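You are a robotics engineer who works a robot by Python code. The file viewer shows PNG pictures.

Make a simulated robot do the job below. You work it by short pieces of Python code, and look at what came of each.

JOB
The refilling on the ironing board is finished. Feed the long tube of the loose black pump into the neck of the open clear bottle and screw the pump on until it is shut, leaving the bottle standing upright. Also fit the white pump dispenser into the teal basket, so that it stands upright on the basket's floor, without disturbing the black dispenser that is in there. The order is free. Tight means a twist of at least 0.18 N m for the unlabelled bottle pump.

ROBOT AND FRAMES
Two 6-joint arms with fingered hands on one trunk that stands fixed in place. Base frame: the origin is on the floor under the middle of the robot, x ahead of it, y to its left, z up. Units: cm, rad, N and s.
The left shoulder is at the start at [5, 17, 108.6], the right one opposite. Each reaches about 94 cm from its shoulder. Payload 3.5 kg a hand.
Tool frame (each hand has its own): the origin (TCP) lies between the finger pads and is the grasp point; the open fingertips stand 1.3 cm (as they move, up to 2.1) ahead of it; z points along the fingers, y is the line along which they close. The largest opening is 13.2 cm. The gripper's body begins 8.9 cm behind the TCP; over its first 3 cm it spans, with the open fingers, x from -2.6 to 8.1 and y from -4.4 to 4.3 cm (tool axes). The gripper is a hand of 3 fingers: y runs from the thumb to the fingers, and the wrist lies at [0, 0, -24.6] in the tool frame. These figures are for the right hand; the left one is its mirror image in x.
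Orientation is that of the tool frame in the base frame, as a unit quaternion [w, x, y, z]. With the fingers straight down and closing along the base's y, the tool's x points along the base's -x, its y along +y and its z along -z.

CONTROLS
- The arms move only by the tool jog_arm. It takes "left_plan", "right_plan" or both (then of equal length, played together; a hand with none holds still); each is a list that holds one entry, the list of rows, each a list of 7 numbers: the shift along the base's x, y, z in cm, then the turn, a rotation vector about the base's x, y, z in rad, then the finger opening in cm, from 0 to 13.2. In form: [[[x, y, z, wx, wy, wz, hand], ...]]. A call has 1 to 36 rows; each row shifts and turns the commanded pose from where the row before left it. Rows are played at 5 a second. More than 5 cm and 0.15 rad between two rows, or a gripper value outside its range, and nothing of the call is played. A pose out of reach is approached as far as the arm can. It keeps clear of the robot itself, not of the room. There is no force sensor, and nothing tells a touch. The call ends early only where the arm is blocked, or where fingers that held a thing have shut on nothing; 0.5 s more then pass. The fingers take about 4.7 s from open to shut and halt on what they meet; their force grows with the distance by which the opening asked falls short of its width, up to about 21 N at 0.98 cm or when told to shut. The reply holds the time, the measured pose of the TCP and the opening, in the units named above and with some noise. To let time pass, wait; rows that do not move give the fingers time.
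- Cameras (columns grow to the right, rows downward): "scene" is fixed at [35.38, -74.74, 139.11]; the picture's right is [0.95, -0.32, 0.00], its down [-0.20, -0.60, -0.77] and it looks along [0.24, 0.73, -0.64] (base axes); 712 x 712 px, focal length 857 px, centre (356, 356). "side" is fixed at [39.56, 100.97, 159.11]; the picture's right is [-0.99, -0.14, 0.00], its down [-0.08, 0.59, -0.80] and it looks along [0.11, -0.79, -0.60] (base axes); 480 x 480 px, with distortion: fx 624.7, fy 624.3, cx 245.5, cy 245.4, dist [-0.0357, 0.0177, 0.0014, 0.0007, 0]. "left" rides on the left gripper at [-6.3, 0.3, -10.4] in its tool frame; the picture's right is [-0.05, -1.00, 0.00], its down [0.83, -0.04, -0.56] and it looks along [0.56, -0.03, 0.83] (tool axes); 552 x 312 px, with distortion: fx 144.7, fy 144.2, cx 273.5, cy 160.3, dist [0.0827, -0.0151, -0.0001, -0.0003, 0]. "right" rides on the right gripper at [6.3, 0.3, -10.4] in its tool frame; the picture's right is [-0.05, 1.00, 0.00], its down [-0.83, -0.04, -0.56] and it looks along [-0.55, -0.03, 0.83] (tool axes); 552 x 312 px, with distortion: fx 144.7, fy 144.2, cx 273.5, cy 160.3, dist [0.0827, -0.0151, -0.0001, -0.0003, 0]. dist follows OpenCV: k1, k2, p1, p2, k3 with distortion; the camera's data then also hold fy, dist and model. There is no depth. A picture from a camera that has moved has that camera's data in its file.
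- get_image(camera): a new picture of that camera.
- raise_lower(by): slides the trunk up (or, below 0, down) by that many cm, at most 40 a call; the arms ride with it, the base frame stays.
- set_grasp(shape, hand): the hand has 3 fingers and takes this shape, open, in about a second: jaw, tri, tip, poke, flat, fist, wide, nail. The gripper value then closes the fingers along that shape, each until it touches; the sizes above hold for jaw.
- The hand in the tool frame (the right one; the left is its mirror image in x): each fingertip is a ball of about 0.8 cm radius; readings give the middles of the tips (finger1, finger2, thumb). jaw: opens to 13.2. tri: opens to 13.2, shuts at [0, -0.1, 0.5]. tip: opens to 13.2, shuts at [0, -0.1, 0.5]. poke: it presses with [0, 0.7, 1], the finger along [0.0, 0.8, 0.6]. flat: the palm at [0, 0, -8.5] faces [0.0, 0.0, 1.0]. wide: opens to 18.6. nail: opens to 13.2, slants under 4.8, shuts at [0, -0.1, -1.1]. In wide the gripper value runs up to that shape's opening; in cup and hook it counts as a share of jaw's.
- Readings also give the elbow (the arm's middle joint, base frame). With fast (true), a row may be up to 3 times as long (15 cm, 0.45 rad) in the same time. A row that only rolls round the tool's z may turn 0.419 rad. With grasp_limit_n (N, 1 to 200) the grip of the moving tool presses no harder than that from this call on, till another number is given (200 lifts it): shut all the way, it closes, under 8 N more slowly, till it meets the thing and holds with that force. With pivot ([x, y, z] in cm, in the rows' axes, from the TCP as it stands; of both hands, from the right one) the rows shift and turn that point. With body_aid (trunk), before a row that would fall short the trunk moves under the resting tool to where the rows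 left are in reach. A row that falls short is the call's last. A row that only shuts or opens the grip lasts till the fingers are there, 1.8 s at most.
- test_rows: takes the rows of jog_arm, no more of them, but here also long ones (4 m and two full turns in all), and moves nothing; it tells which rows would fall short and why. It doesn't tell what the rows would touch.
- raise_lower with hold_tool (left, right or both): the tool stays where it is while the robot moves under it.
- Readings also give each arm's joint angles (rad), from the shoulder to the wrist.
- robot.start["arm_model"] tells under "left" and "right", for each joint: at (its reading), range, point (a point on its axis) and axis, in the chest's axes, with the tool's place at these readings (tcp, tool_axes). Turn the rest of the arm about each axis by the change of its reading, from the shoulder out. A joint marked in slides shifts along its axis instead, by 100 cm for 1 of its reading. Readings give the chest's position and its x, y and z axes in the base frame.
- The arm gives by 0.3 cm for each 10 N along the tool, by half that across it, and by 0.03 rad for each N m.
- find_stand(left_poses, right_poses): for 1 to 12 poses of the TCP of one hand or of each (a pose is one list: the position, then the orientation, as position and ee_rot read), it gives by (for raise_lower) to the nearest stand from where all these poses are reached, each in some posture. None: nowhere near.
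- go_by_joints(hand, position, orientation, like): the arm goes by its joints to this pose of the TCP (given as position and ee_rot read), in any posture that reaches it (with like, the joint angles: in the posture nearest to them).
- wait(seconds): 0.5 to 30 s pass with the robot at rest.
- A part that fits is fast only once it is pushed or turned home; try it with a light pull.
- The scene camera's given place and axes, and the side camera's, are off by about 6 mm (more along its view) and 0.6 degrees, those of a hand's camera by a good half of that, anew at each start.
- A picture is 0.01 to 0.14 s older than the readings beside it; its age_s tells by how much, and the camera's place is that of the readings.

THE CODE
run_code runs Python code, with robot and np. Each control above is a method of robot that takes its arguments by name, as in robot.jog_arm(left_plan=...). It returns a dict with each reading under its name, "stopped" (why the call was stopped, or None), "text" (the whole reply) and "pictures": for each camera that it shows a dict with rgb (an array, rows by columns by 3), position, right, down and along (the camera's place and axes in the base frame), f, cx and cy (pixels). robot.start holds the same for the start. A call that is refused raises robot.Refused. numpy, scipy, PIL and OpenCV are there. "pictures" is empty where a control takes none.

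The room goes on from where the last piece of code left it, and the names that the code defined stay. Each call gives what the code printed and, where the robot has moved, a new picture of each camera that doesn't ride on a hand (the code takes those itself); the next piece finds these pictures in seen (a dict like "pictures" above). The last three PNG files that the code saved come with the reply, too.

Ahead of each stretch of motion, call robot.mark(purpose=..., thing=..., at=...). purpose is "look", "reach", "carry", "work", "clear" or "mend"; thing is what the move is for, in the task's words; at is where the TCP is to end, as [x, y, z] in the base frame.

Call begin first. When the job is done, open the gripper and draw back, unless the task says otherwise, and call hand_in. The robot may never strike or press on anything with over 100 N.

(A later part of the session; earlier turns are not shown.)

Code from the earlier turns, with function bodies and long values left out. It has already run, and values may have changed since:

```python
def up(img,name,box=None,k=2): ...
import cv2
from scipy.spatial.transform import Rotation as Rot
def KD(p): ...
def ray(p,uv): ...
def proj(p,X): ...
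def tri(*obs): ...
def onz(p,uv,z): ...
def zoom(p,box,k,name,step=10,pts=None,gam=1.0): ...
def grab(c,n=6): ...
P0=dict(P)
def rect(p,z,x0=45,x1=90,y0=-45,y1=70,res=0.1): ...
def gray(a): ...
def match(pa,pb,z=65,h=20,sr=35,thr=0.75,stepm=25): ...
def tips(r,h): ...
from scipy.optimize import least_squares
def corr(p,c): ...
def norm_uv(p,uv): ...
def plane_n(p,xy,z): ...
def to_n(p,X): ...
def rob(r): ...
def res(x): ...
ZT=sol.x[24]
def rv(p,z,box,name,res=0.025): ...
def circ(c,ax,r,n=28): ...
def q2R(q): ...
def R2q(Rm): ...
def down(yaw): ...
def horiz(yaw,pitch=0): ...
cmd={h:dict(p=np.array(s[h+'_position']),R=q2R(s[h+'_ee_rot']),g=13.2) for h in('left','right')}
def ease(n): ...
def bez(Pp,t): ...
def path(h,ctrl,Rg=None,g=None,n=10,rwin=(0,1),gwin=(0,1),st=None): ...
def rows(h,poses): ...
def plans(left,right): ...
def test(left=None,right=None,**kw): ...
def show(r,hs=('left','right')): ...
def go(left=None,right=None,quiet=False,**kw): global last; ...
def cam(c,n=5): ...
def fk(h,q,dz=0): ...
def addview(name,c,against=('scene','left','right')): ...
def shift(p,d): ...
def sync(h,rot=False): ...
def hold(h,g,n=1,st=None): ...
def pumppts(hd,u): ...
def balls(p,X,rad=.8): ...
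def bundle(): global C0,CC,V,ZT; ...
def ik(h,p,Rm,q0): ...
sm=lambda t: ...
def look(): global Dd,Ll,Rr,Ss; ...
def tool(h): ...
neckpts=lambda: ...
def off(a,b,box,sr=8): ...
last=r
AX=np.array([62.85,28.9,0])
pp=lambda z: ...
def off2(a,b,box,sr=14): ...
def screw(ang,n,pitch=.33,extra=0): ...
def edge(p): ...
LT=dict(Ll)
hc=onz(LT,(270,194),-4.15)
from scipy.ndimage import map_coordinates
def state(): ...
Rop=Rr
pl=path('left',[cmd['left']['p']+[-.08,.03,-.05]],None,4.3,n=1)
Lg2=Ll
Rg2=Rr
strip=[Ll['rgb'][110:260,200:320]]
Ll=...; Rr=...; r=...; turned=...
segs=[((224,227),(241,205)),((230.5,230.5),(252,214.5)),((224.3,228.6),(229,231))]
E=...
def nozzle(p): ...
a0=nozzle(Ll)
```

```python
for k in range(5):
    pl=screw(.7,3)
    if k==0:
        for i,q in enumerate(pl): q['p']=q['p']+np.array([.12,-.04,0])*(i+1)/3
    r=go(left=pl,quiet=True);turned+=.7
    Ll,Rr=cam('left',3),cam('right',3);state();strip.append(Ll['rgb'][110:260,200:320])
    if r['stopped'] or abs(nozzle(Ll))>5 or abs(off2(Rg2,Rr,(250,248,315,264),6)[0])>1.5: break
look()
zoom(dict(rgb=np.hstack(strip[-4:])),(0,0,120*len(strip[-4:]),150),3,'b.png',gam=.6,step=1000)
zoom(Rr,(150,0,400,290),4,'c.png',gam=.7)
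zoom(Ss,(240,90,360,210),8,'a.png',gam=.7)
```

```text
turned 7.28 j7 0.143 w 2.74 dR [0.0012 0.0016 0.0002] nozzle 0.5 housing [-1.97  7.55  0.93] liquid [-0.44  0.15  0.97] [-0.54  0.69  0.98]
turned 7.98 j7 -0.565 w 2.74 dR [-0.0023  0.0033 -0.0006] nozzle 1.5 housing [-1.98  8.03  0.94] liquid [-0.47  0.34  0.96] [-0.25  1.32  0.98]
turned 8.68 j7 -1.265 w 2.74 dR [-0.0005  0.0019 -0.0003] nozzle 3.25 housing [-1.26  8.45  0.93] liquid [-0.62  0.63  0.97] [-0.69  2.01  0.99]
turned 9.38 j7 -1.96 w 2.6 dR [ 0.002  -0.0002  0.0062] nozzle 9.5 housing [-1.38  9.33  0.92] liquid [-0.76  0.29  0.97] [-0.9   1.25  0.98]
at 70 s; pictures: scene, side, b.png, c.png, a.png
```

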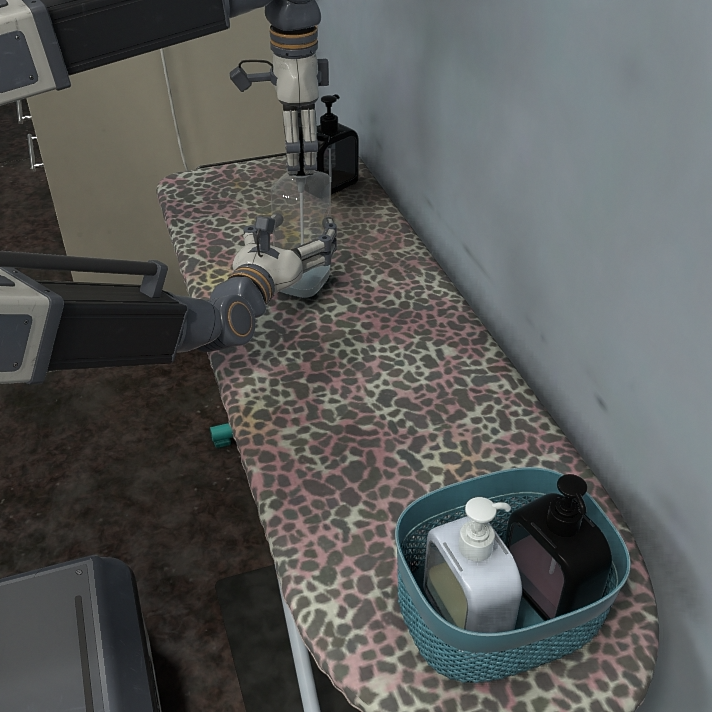

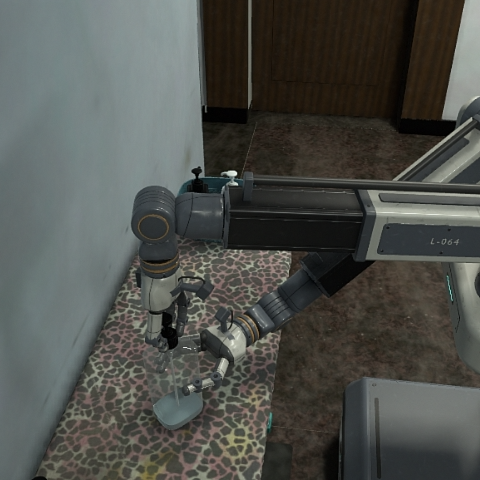

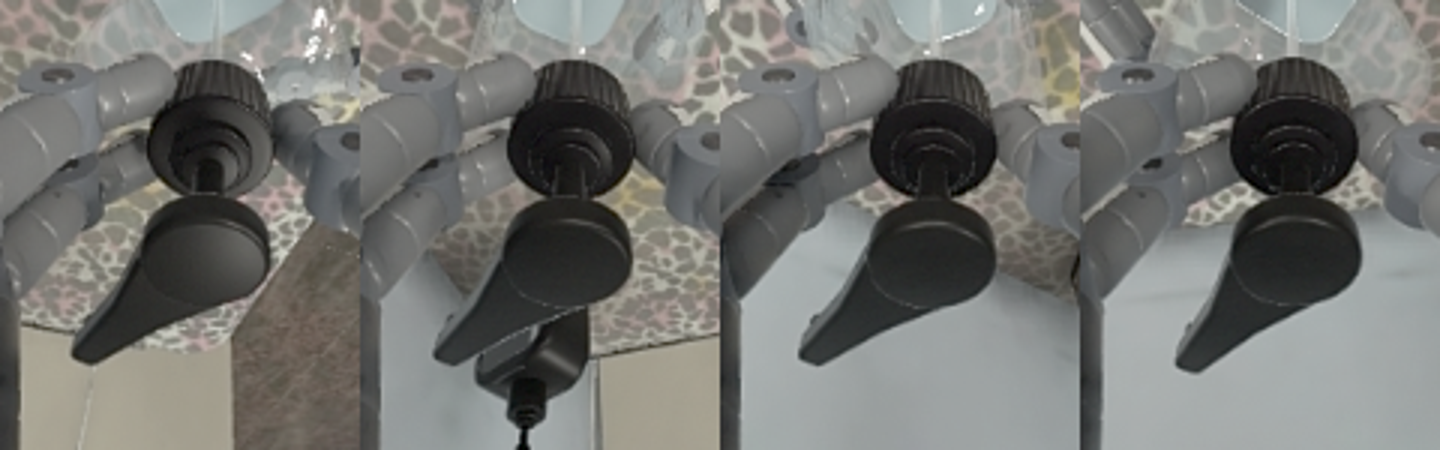

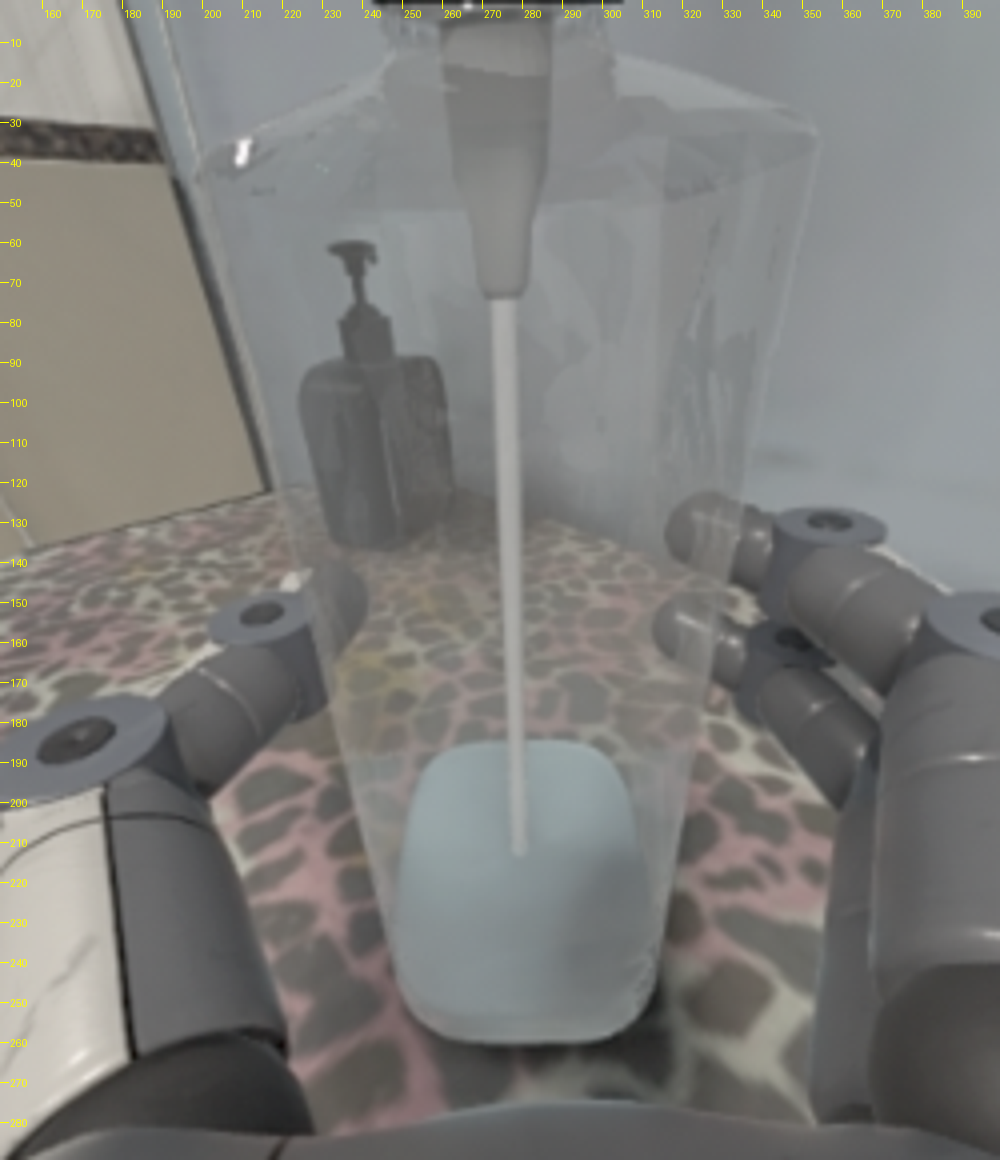

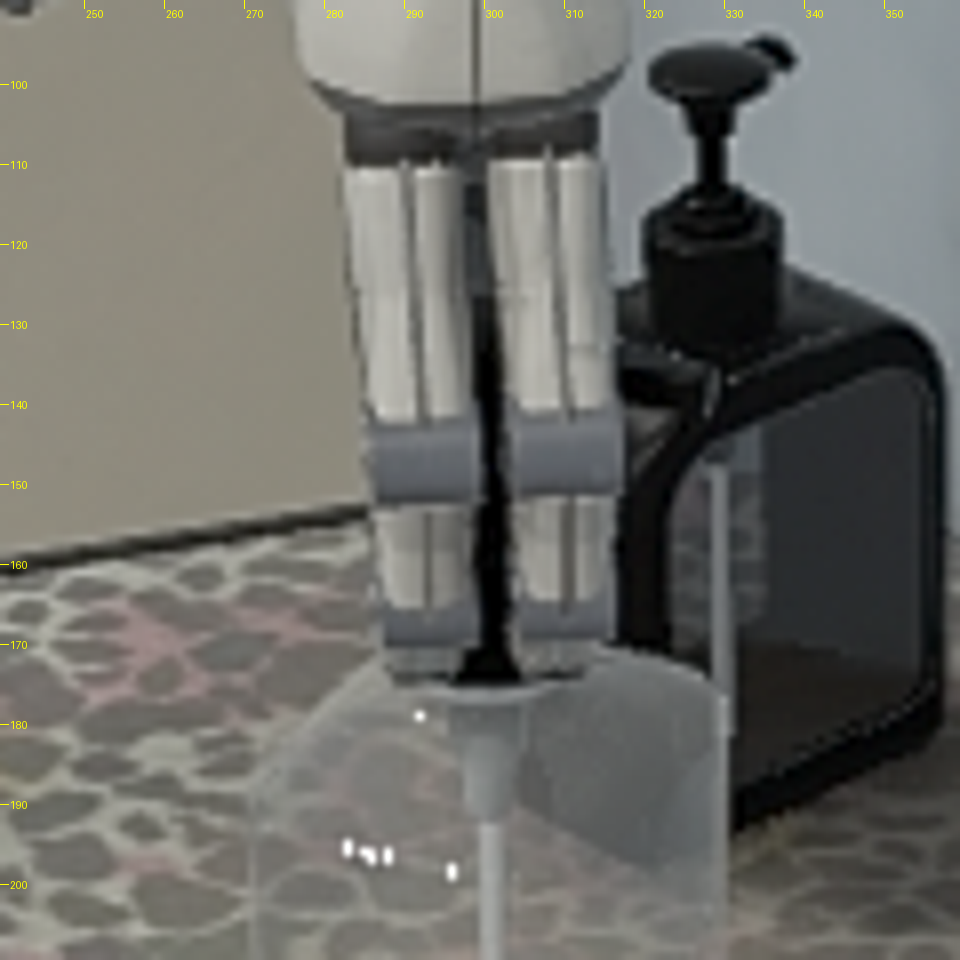

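```python
show(last)
pl=screw(.3,5,pitch=.1)
for i,q in enumerate(pl): q['p']=q['p']+np.array([-.08,-.1,0])*(i+1)/5
r=go(left=pl);turned+=.3
look();state();strip.append(Ll['rgb'][110:260,200:320])
zoom(dict(rgb=np.hstack(strip[-3:])),(0,0,360,150),3,'b.png',gam=.6,step=1000)
zoom(Rr,(150,0,400,290),4,'c.png',gam=.7)
zoom(Ss,(240,90,360,210),8,'a.png',gam=.7)
```

```text
t 69.7 stopped None chest [0.06, 0.09, 103.61]
left [62.92, 29.21, 84.21] dp [-0.28  0.1   0.35] dR [ 0.002  -0.0002  0.0062] w 2.6 
  tips [[-1.22, 1.85, 0.43], [1.32, 2.12, 0.56], [0.01, -2.07, 0.29]] q [0.206, 1.66, 0.0, 0.173, -0.003, -1.663, -1.96]
right [62.53, 28.62, 74.02] dp [-0.12  0.19  0.22] dR [-0.0018  0.0038 -0.0039] w 6.1 
  tips [[1.21, 3.88, 0.47], [-1.18, 3.79, 0.46], [-0.05, -4.0, 0.47]] q [-0.567, 1.033, 0.0, 0.155, 2.585, -0.607, -1.098]
t 71.1 stopped None chest [0.08, 0.09, 103.6]
left [62.95, 28.98, 84.19] dp [-0.25 -0.    0.34] dR [-0.0044  0.0073  0.0077] w 2.67 
  tips [[-1.26, 1.97, 0.41], [1.32, 2.12, 0.56], [0.01, -2.07, 0.29]] q [0.206, 1.66, 0.0, 0.175, 0.002, -1.665, -2.255]
right [62.56, 28.59, 74.01] dp [-0.09  0.16  0.21] dR [-0.0005  0.0044 -0.0115] w 6.1 
  tips [[1.21, 3.88, 0.47], [-1.18, 3.79, 0.46], [-0.05, -4.0, 0.47]] q [-0.569, 1.033, 0.0, 0.155, 2.599, -0.607, -1.108]
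turned 9.68 j7 -2.255 w 2.67 dR [-0.0044  0.0073  0.0077] nozzle 11.25 housing [-1.08  9.57  0.93] liquid [-0.94  0.29  0.98] [-1.36  0.95  0.98]
at 71 s; pictures: scene, side, b.png, c.png, a.png
```

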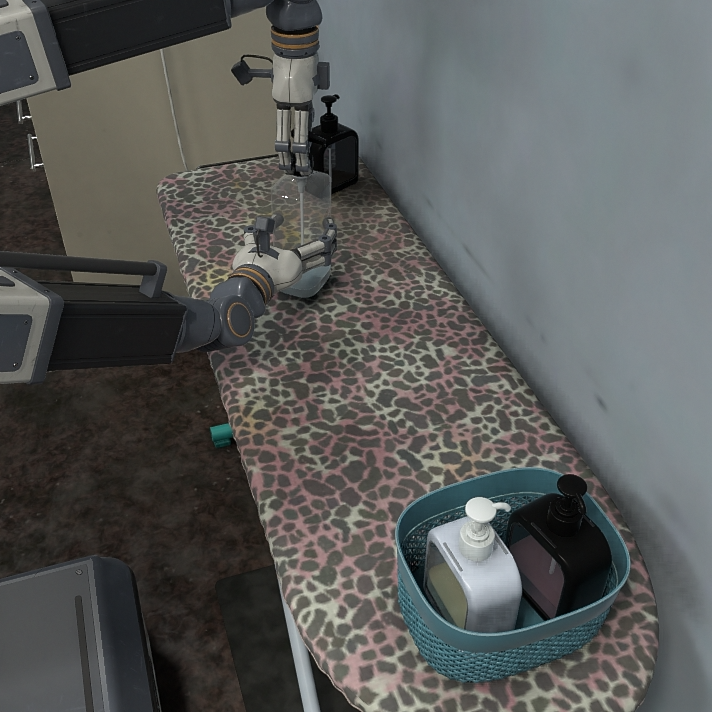

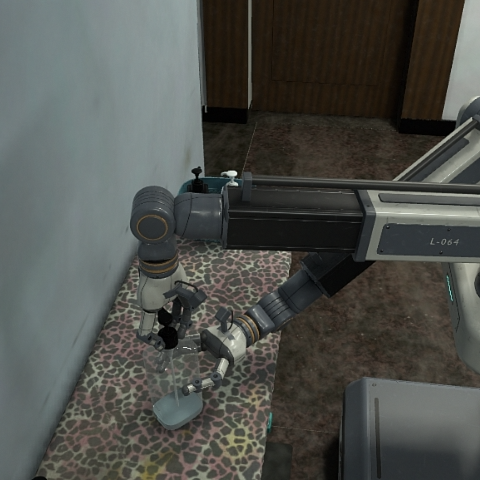

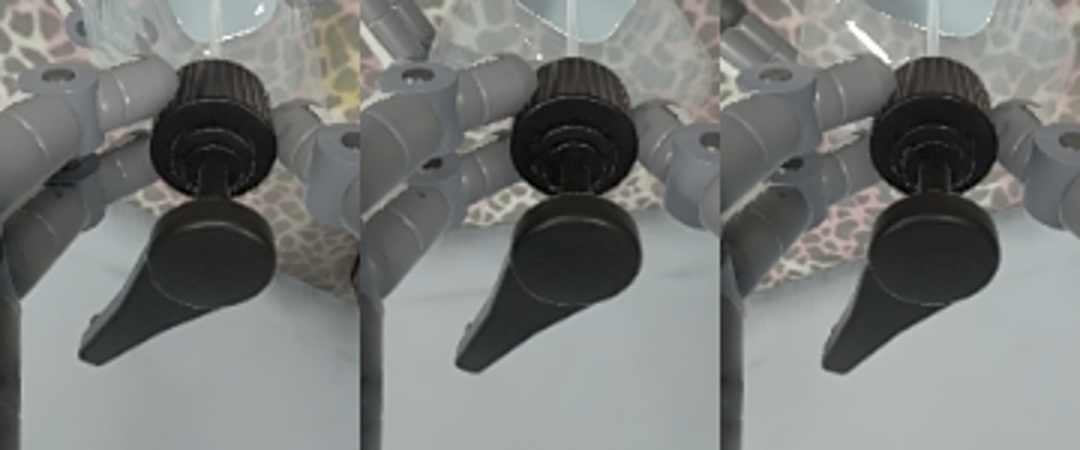

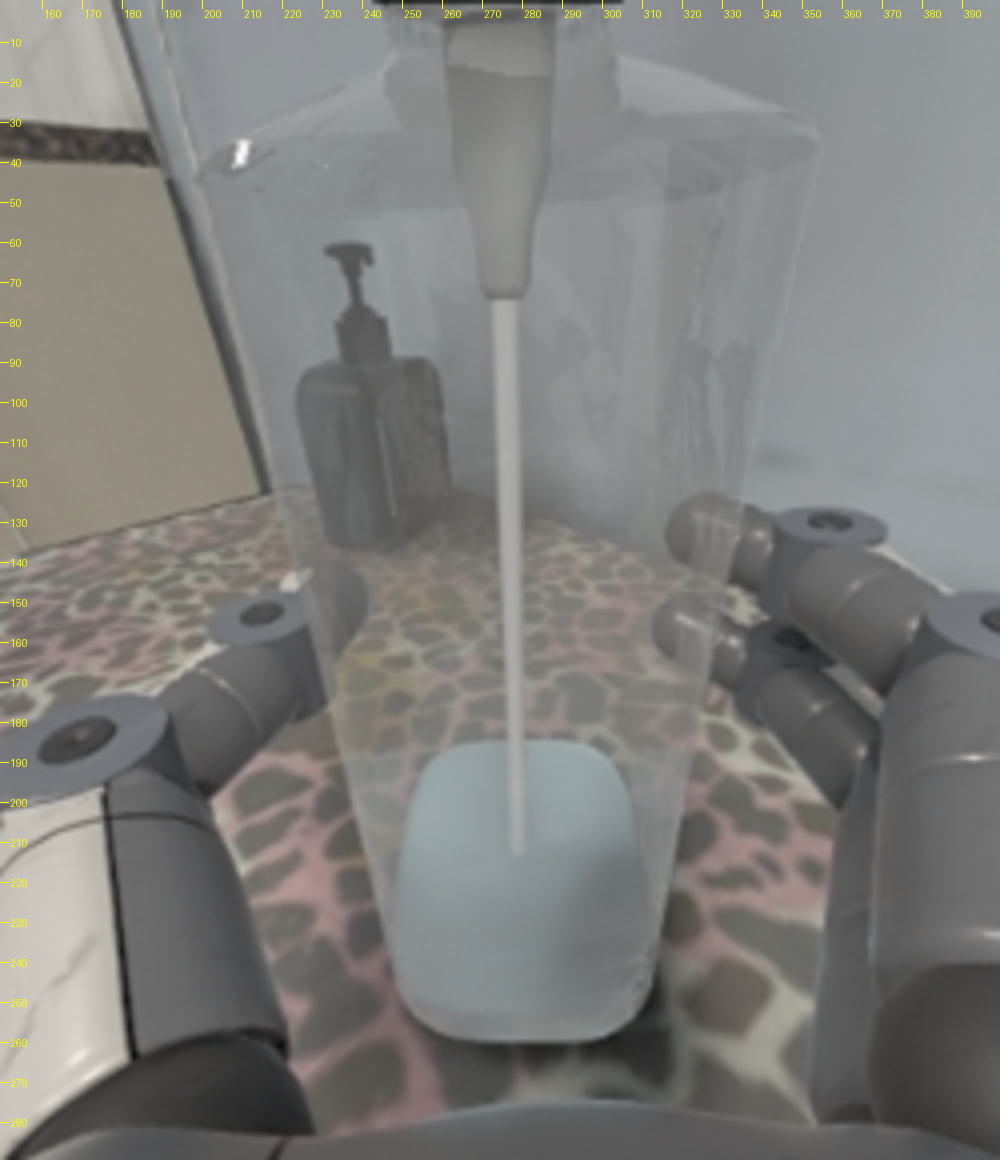

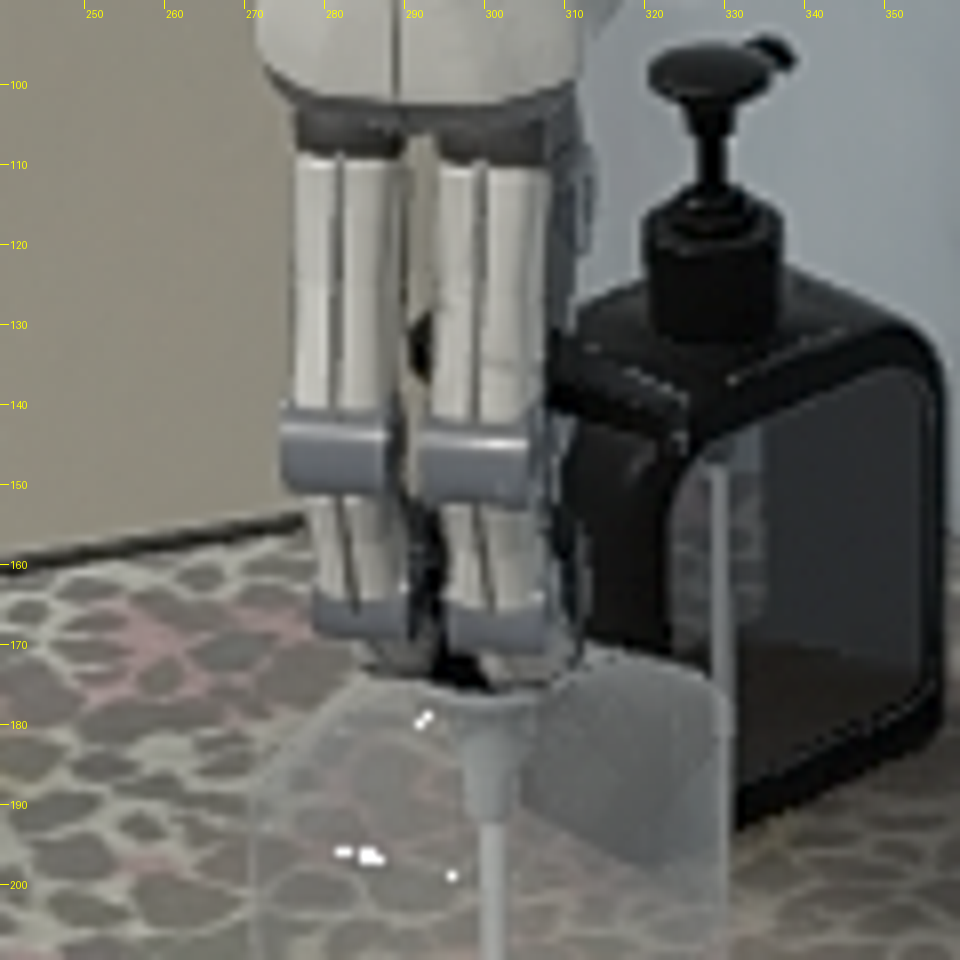

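```python
r=go(left=screw(.3,5,pitch=.1));turned+=.3
look();state();strip.append(Ll['rgb'][110:260,200:320])
print('bg',off2(Rop,Rr,(150,20,200,60),8),off2(Rop,Rr,(222,55,266,140),8))
zoom(dict(rgb=np.hstack(strip[-3:])),(0,0,360,150),3,'b.png',gam=.6,step=1000)
zoom(Rr,(150,0,400,290),4,'c.png',gam=.7)
zoom(Ss,(240,90,360,210),8,'a.png',gam=.7)
```

```text
t 72.4 stopped None chest [0.09, 0.1, 103.6]
left [63.18, 28.89, 84.34] dp [-0.09 -0.04  0.49] dR [-0.0003  0.0045  0.0088] w 2.7 
  tips [[-1.18, 2.2, 0.45], [1.18, 1.85, 0.33], [0.01, -2.07, 0.29]] q [0.202, 1.66, 0.0, 0.176, 0.0, -1.665, -2.552]
right [62.67, 28.53, 73.84] dp [0.02 0.1  0.04] dR [-0.0006  0.0013 -0.0102] w 6.11 
  tips [[1.21, 3.88, 0.47], [-1.24, 3.7, 0.33], [-0.02, -4.08, 0.48]] q [-0.571, 1.033, 0.0, 0.155, 2.597, -0.607, -1.11]
turned 9.98 j7 -2.552 w 2.7 dR [-0.0003  0.0045  0.0088] nozzle 25.5 housing [-1.81  9.68  0.93] liquid [-0.77  0.14  0.97] [-1.27  0.49  0.96]
bg [-1.85  1.03  0.99] [-1.13  0.96  0.99]
at 72 s; pictures: scene, side, b.png, c.png, a.png
```

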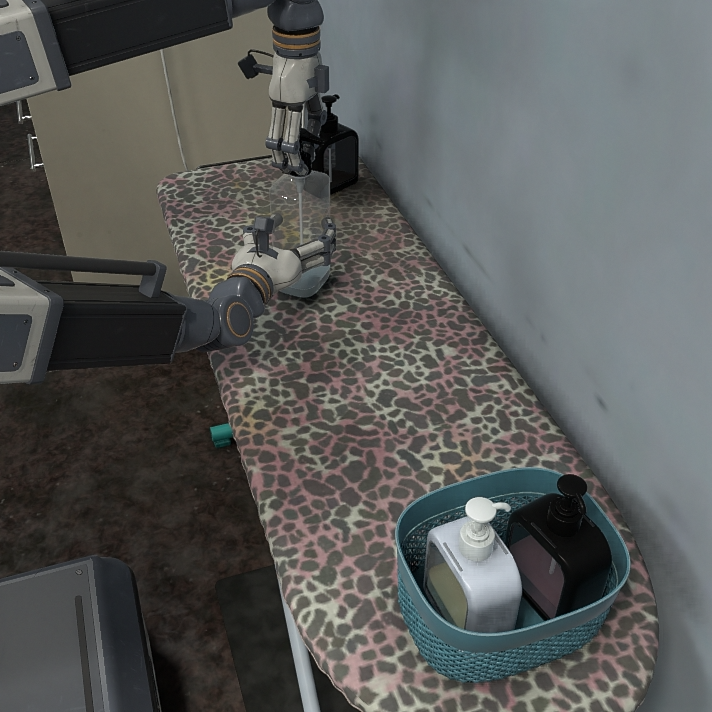

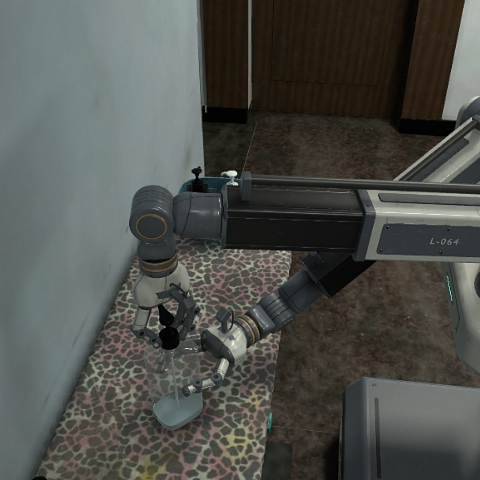

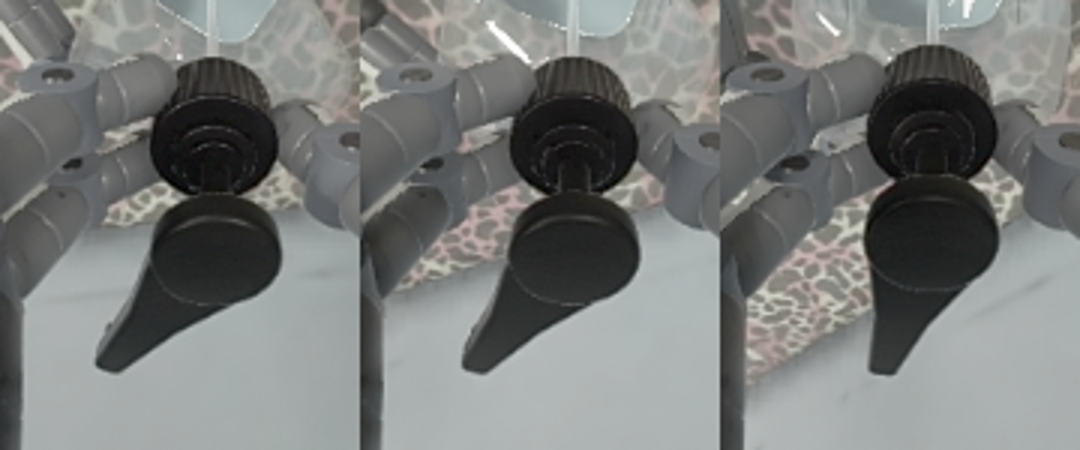

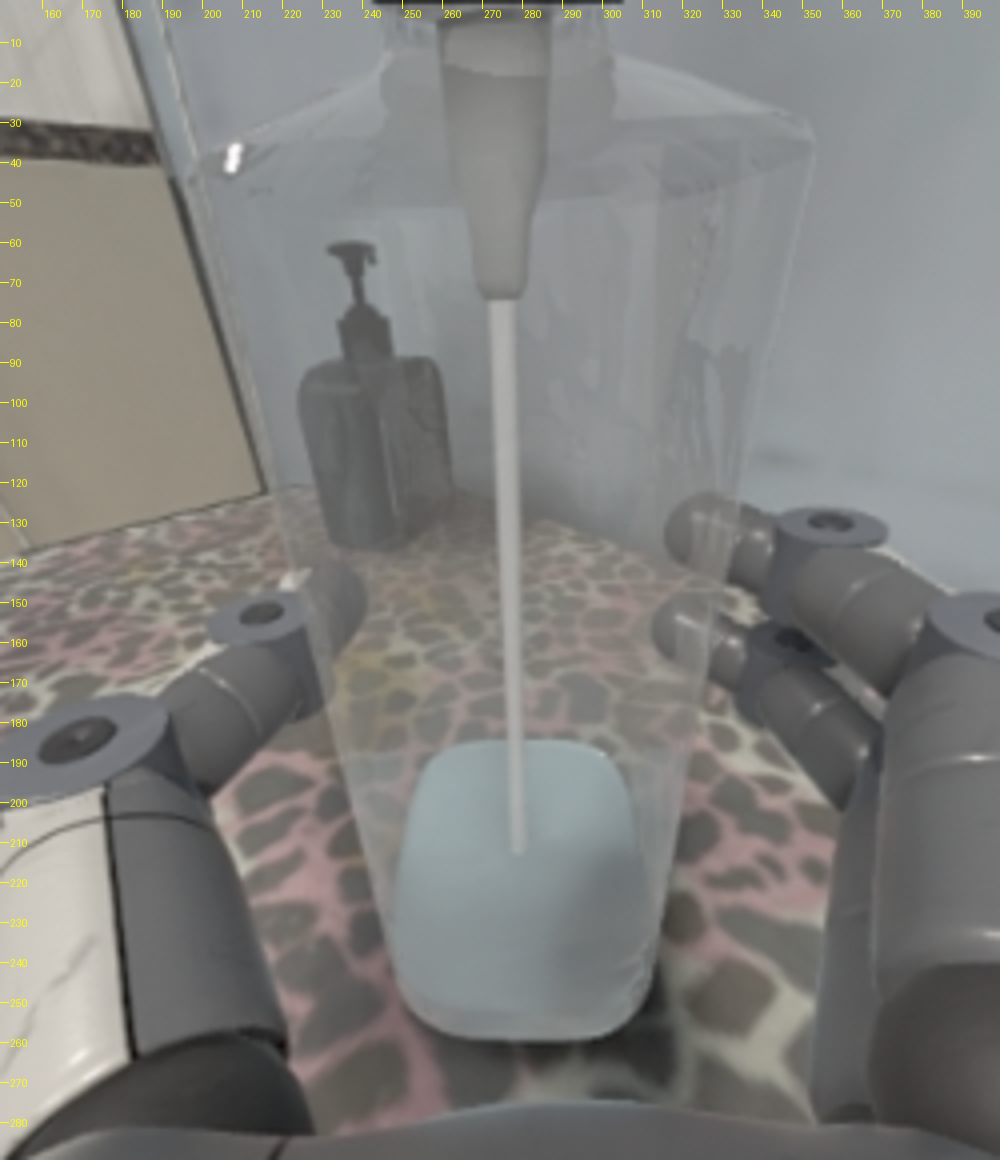

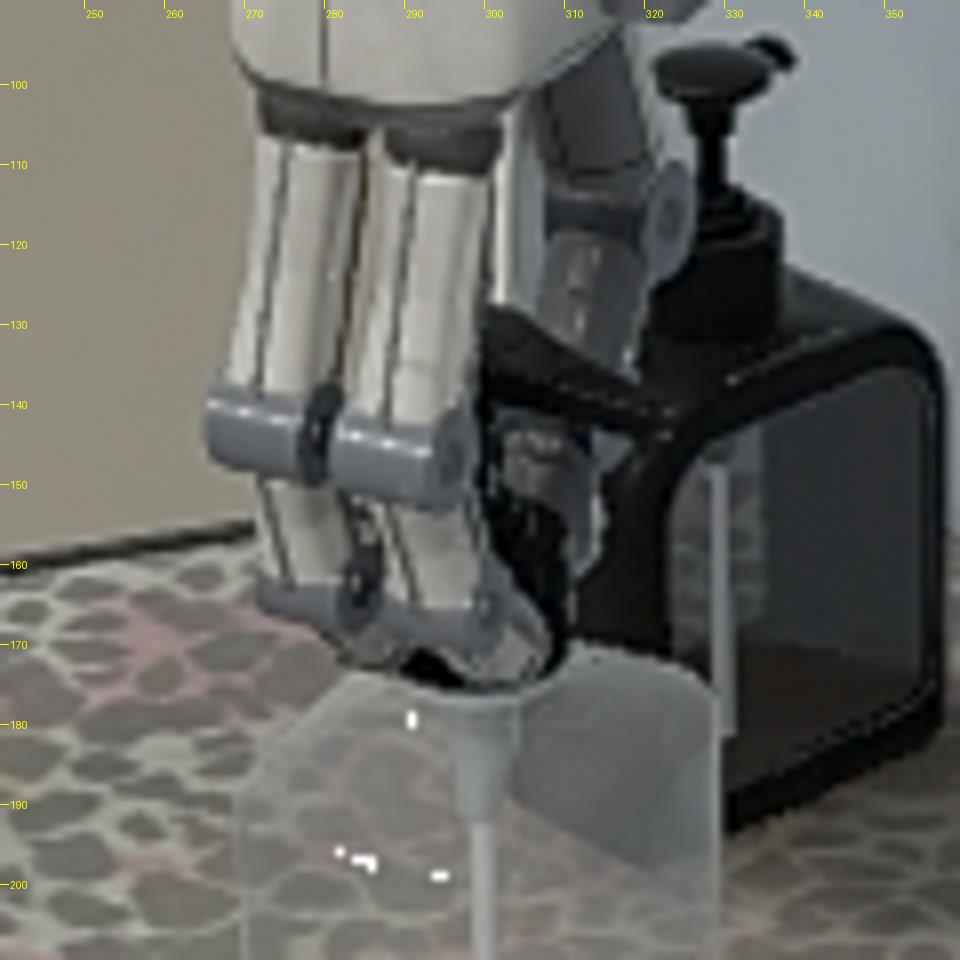

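```python
La,Ra=Ll,Rr;ra=last
r=go(left=path('left',[cmd['left']['p']+[0,0,.45]],n=2))
look();state();Lb,Rb_=Ll,Rr;rb=last
print('shoulder',off2(Ra,Rr,(300,12,360,50),6),'housing',off2(Ra,Rr,(264,62,288,84),6))
robot.mark(purpose='clear',thing='black pump',at=[63,29,96])
r=go(left=hold('left',6.5,2))
look();state()
def relrot(a,b,mask):
    ga,gb=[cv2.cvtColor(p['rgb'],cv2.COLOR_RGB2GRAY) for p in(a,b)]
    f=cv2.goodFeaturesToTrack(ga,600,.01,5,mask=mask);g,st,er=cv2.calcOpticalFlowPyrLK(ga,gb,f,None,winSize=(15,15))
    ok=(st[:,0]==1)&(np.linalg.norm((g-f)[:,0],axis=1)<5);na,nb=norm_uv(a,f[ok]),norm_uv(a,g[ok])
    X=plane_n(a,na,ZT);k=(X[:,0]>47)&(X[:,0]<82)&(X[:,1]<68)&(X[:,1]>-20)&(np.linalg.norm(X[:,:2]-AX[:2],axis=1)>12)
    so=least_squares(lambda d:((to_n(shift(a,d),X[k])-nb[k])*145).ravel(),np.zeros(6),loss='cauchy',f_scale=.1,x_scale=[.1]*3+[.003]*3)
    return k.sum(),so.x.round(4),np.median(abs(so.fun)).round(3)
print('left',relrot(La,Ll,None),relrot(Lb,Ll,None));print('right',relrot(Ra,Rr,None),relrot(Rb_,Rr,None))
zoom(Ss,(240,90,360,210),8,'a.png',gam=.7)
zoom(Ll,(0,0,552,312),2,'b.png',gam=.7,step=50)
```

```text
t 73.3 stopped None chest [0.09, 0.1, 103.6]
left [63.16, 29.0, 84.4] dp [-0.11  0.07  0.1 ] dR [-0.0003  0.0045  0.0107] w 2.7 
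  tips [[-1.18, 2.2, 0.45], [1.18, 1.85, 0.33], [0.01, -2.07, 0.29]] q [0.204, 1.665, 0.0, 0.176, 0.0, -1.669, -2.552]
right [62.58, 28.55, 74.27] dp [-0.07  0.12  0.47] dR [-0.0014 -0.0038 -0.0097] w 6.11 
  tips [[1.21, 3.88, 0.47], [-1.24, 3.7, 0.33], [-0.02, -4.08, 0.48]] q [-0.571, 1.035, 0.0, 0.155, 2.595, -0.609, -1.112]
turned 9.98 j7 -2.552 w 2.7 dR [-0.0003  0.0045  0.0107] nozzle 25.5 housing [-2.13  9.27  0.94] liquid [-0.68  0.58  0.93] [-1.32  0.6   0.97]
shoulder [-0.49 -0.96  0.98] housing [-0.4  -0.32  0.96]
t 75.4 stopped None chest [0.08, 0.1, 103.6]
left [63.11, 29.03, 84.64] dp [-0.16  0.1   0.34] dR [-0.0014  0.0071  0.0044] w 6.42 
  tips [[-1.21, 4.1, 0.54], [1.24, 4.09, 0.49], [0.06, -4.04, 0.35]] q [0.204, 1.667, 0.0, 0.176, 0.0, -1.672, -2.56]
right [62.6, 28.4, 73.95] dp [-0.05 -0.03  0.15] dR [-0.0044 -0.0005  0.0011] w 6.1 
  tips [[1.21, 3.88, 0.47], [-1.2, 3.72, 0.54], [-0.02, -4.08, 0.48]] q [-0.565, 1.031, 0.0, 0.157, 2.576, -0.616, -1.096]
turned 9.98 j7 -2.56 w 6.42 dR [-0.0014  0.0071  0.0044] nozzle 18.0 housing [-2.12 10.19  0.94] liquid [-0.69 -0.15  0.97] [-1.05 -0.53  0.97]
left (np.int64(187), array([-0.001 ,  0.1489,  0.4263, -0.0004, -0.001 , -0.008 ]), np.float64(0.077)) (np.int64(200), array([ 0.0768,  0.094 ,  0.1733, -0.0009, -0.0005, -0.009 ]), np.float64(0.049))
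right (np.int64(245), array([ 0.0625, -0.0859, -0.0749, -0.0021, -0.0023,  0.01  ]), np.float64(0.088)) (np.int64(241), array([ 0.066 , -0.0983, -0.238 , -0.0021,  0.0019,  0.008 ]), np.float64(0.085))
at 75 s; pictures: scene, side, a.png, b.png
```

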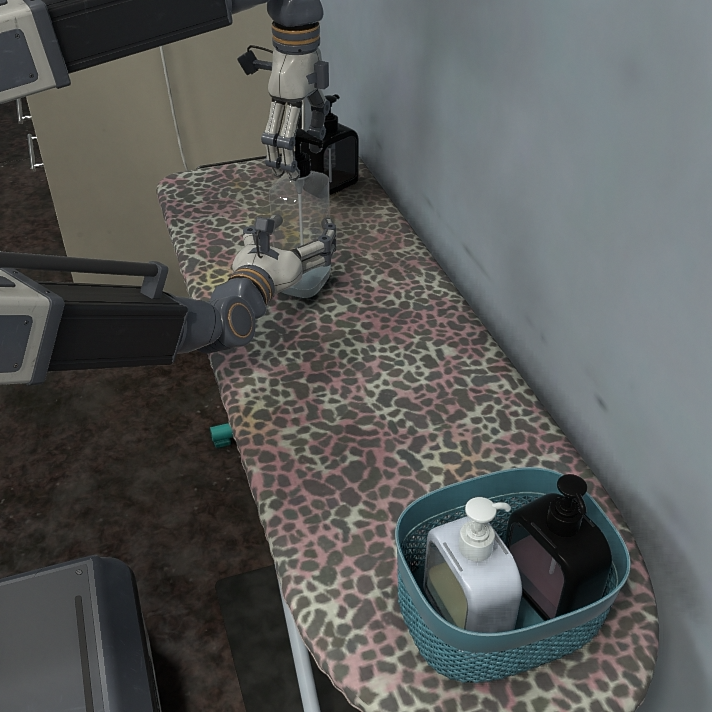

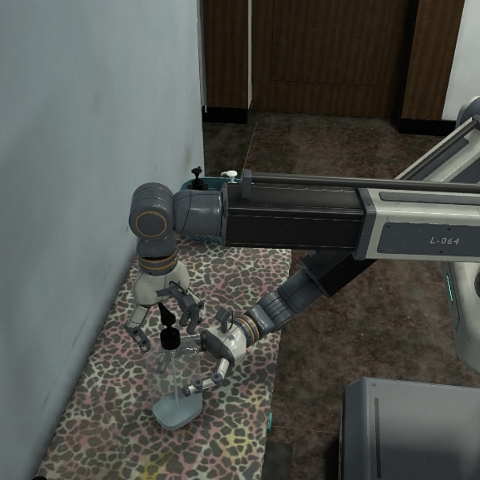

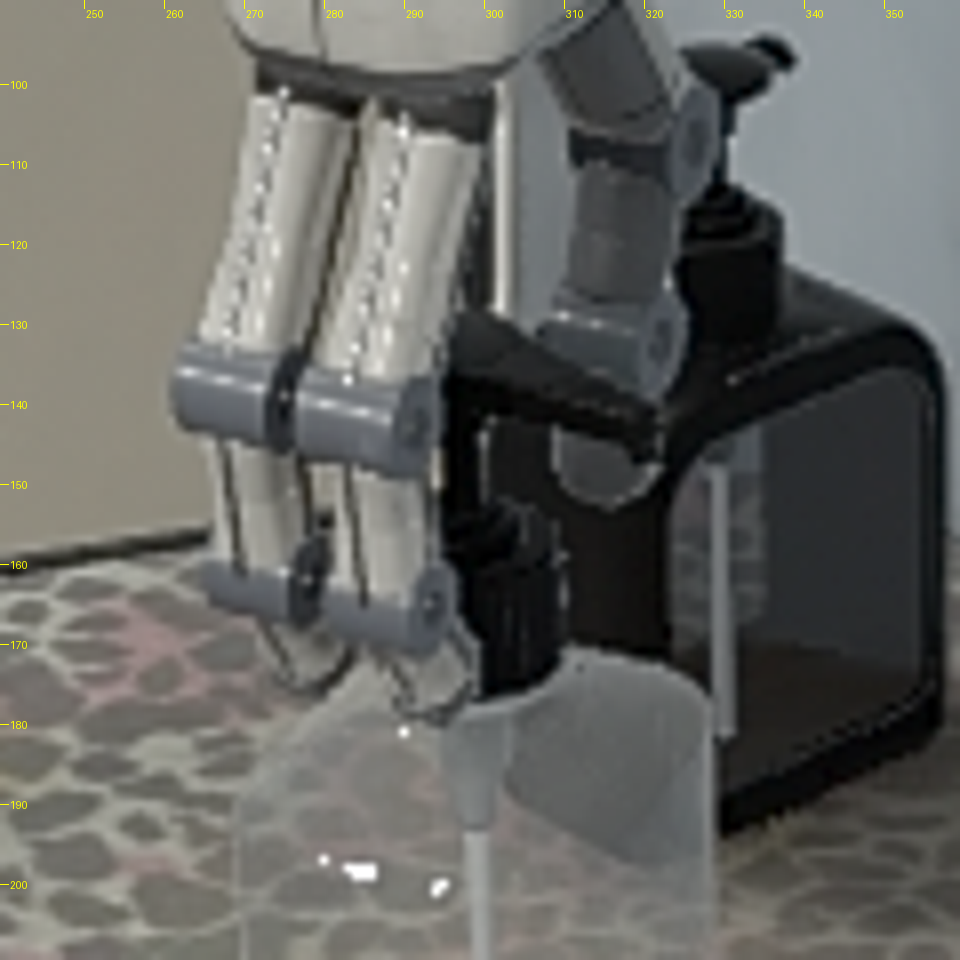

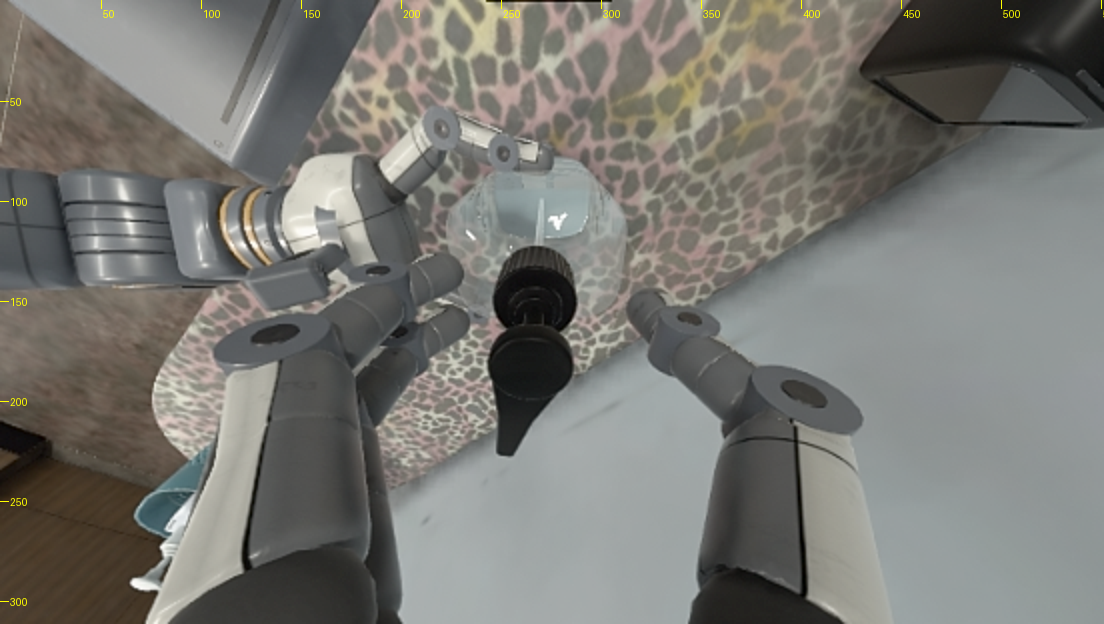

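```python
pl=path('left',[cmd['left']['p']+[0,0,15]],None,9.0,n=10)
pr=[dict(cmd['right'],g=g) for g in np.minimum(np.linspace(6.8,11.8,10),11)]
zt=cmd['right']['R'].apply([0,0,1]);pe=cmd['right']['p']-zt*13+[0,0,9]
pr2=path('right',[pe],None,11,n=10,st=pr[-1])
pl+=[pl[-1]]*10;pr+=pr2
t=robot.test_rows(**plans(pl,pr))['text'];print(t)
if t.startswith('every row'):
    robot.mark(purpose='clear',thing='clear bottle with its pump',at=[float(v) for v in pe])
    r=go(pl,pr)
    look()
    zoom(Ss,(250,100,370,310),5,'a.png',gam=.7)
    zoom(Rr,(190,30,370,270),4,'b.png',gam=.7)
    zoom(Ss,(385,455,645,695),4,'c.png',gam=.7,step=20)
    print('black in basket',off2(P0['scene'],Ss,(552,470,612,545),6),'basket',off2(P0['scene'],Ss,(440,640,560,685),6),'other',off2(P0['scene'],Ss,(316,90,345,125),6))
```

```text
every row is in reach
left fingertips at the last pose, as now bent (base frame): [[59.3, 27.0, 99.2], [61.1, 25.3, 99.2], [66.0, 31.9, 99.3]]
right fingertips at the last pose, as now bent (base frame): [[57.5, 16.5, 84.2], [57.4, 16.6, 81.8], [51.4, 21.6, 83.0]]
t 80.5 stopped None chest [0.07, 0.08, 103.6]
left [63.08, 29.06, 99.56] dp [-0.19  0.13  0.26] dR [-0.0014  0.0071  0.0044] w 8.79 
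  tips [[-1.18, 5.28, 0.49], [1.18, 5.22, 0.5], [0.08, -5.38, 0.36]] q [0.204, 1.906, 0.0, 0.208, 0.0, -1.911, -2.562]
right [54.25, 18.51, 82.99] dp [-0.12  0.1   0.19] dR [-0.0038 -0.0018 -0.002 ] w 10.88 
  tips [[1.23, 6.3, 0.53], [-1.28, 6.17, 0.49], [0.05, -6.4, 0.42]] q [-0.457, 1.07, 0.0, 0.007, 2.388, -0.644, -0.932]
black in basket [-0.    0.01  1.  ] basket [-0.    0.01  0.97] other [-0.18  0.04  0.71]
at 81 s; pictures: scene, side, a.png, b.png, c.png
```

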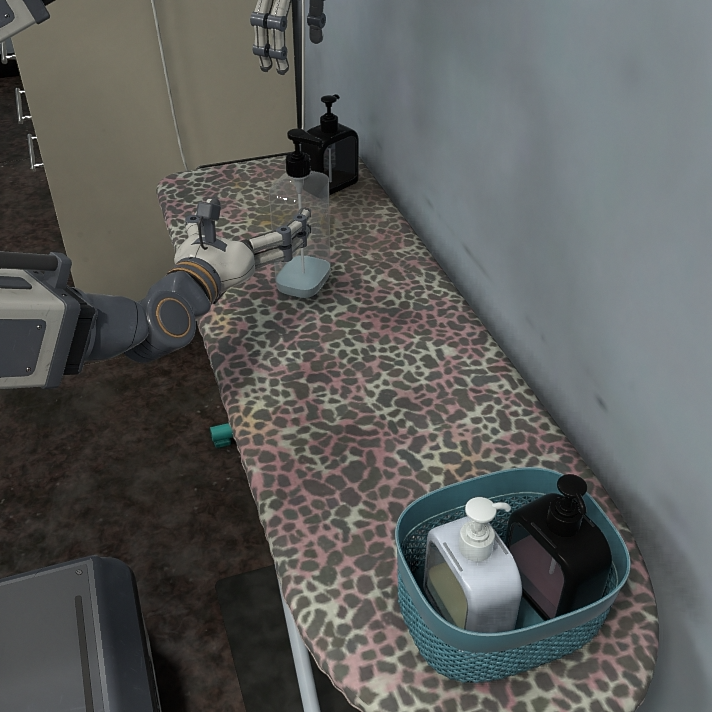

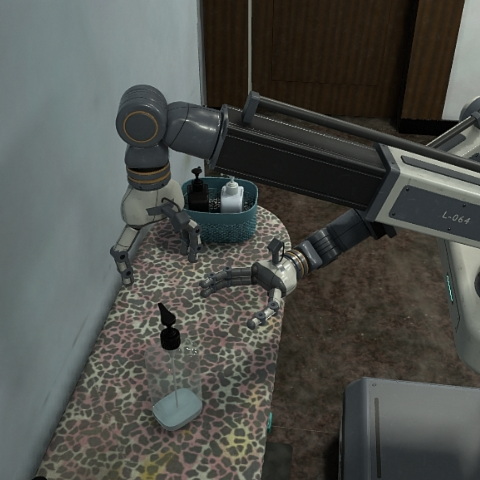

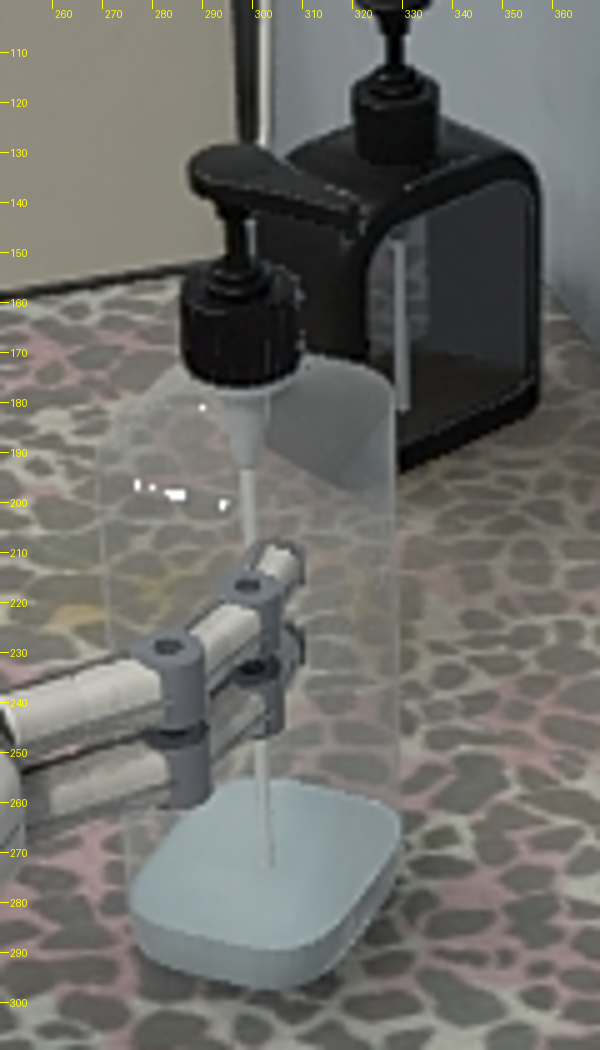

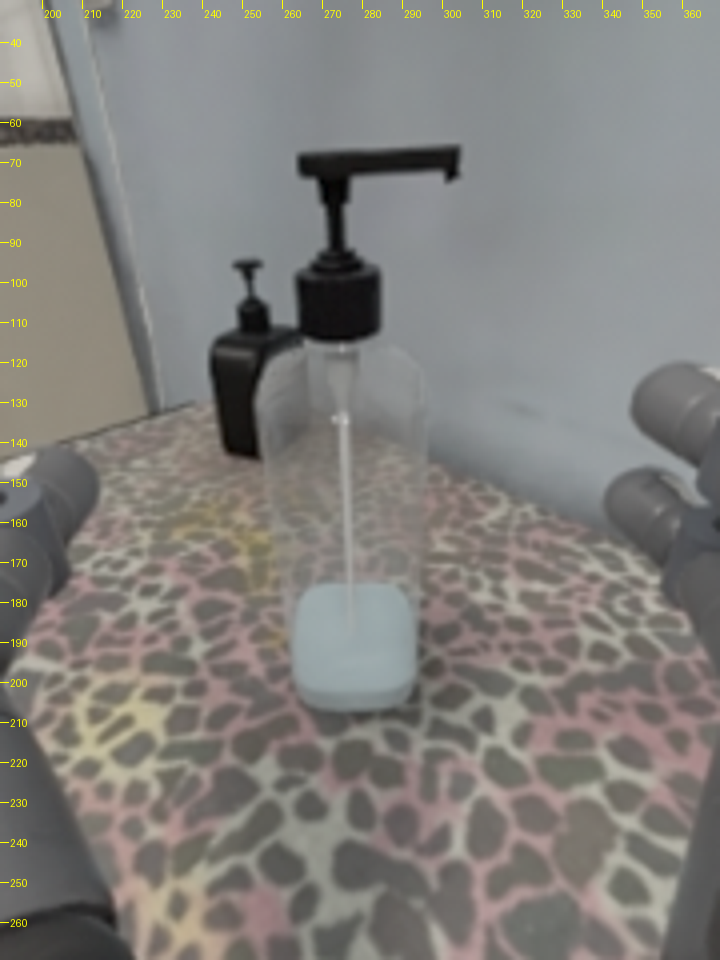

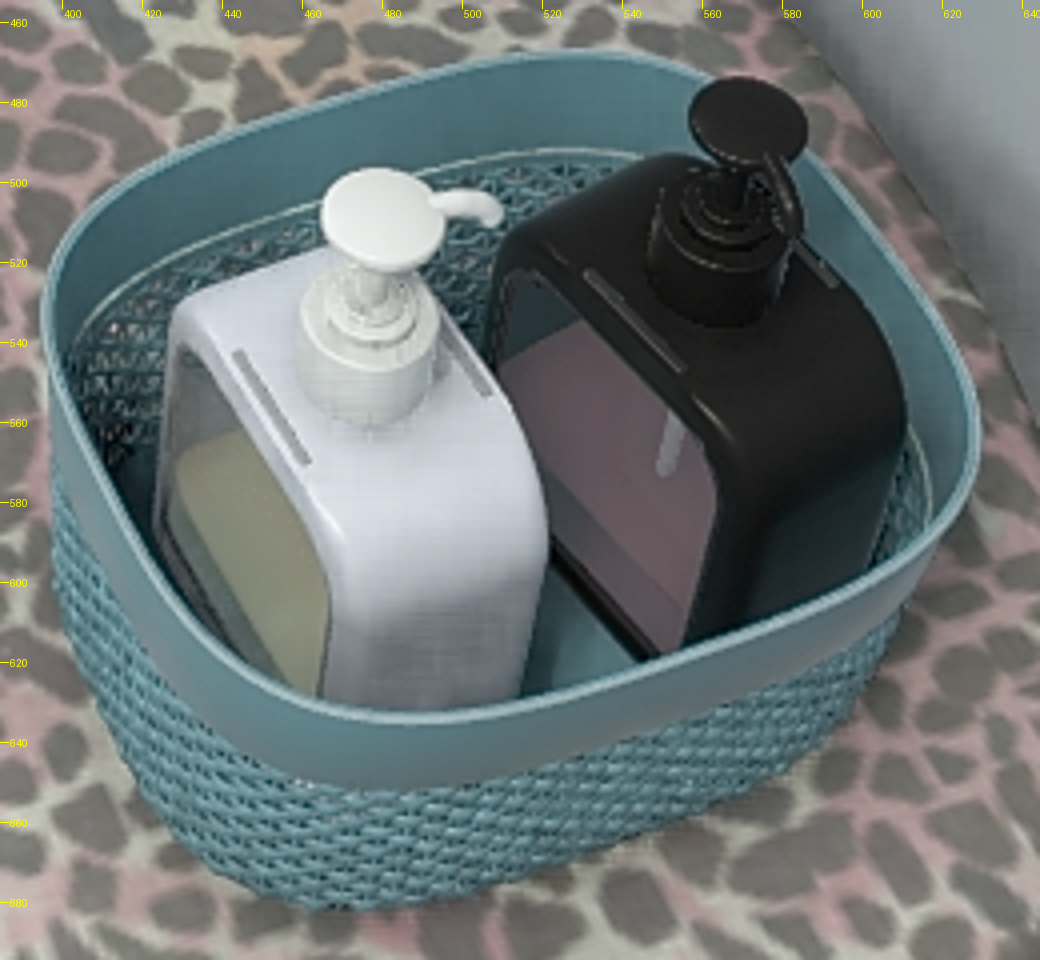

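Request:
hand_in()

```text
Handed in.
```

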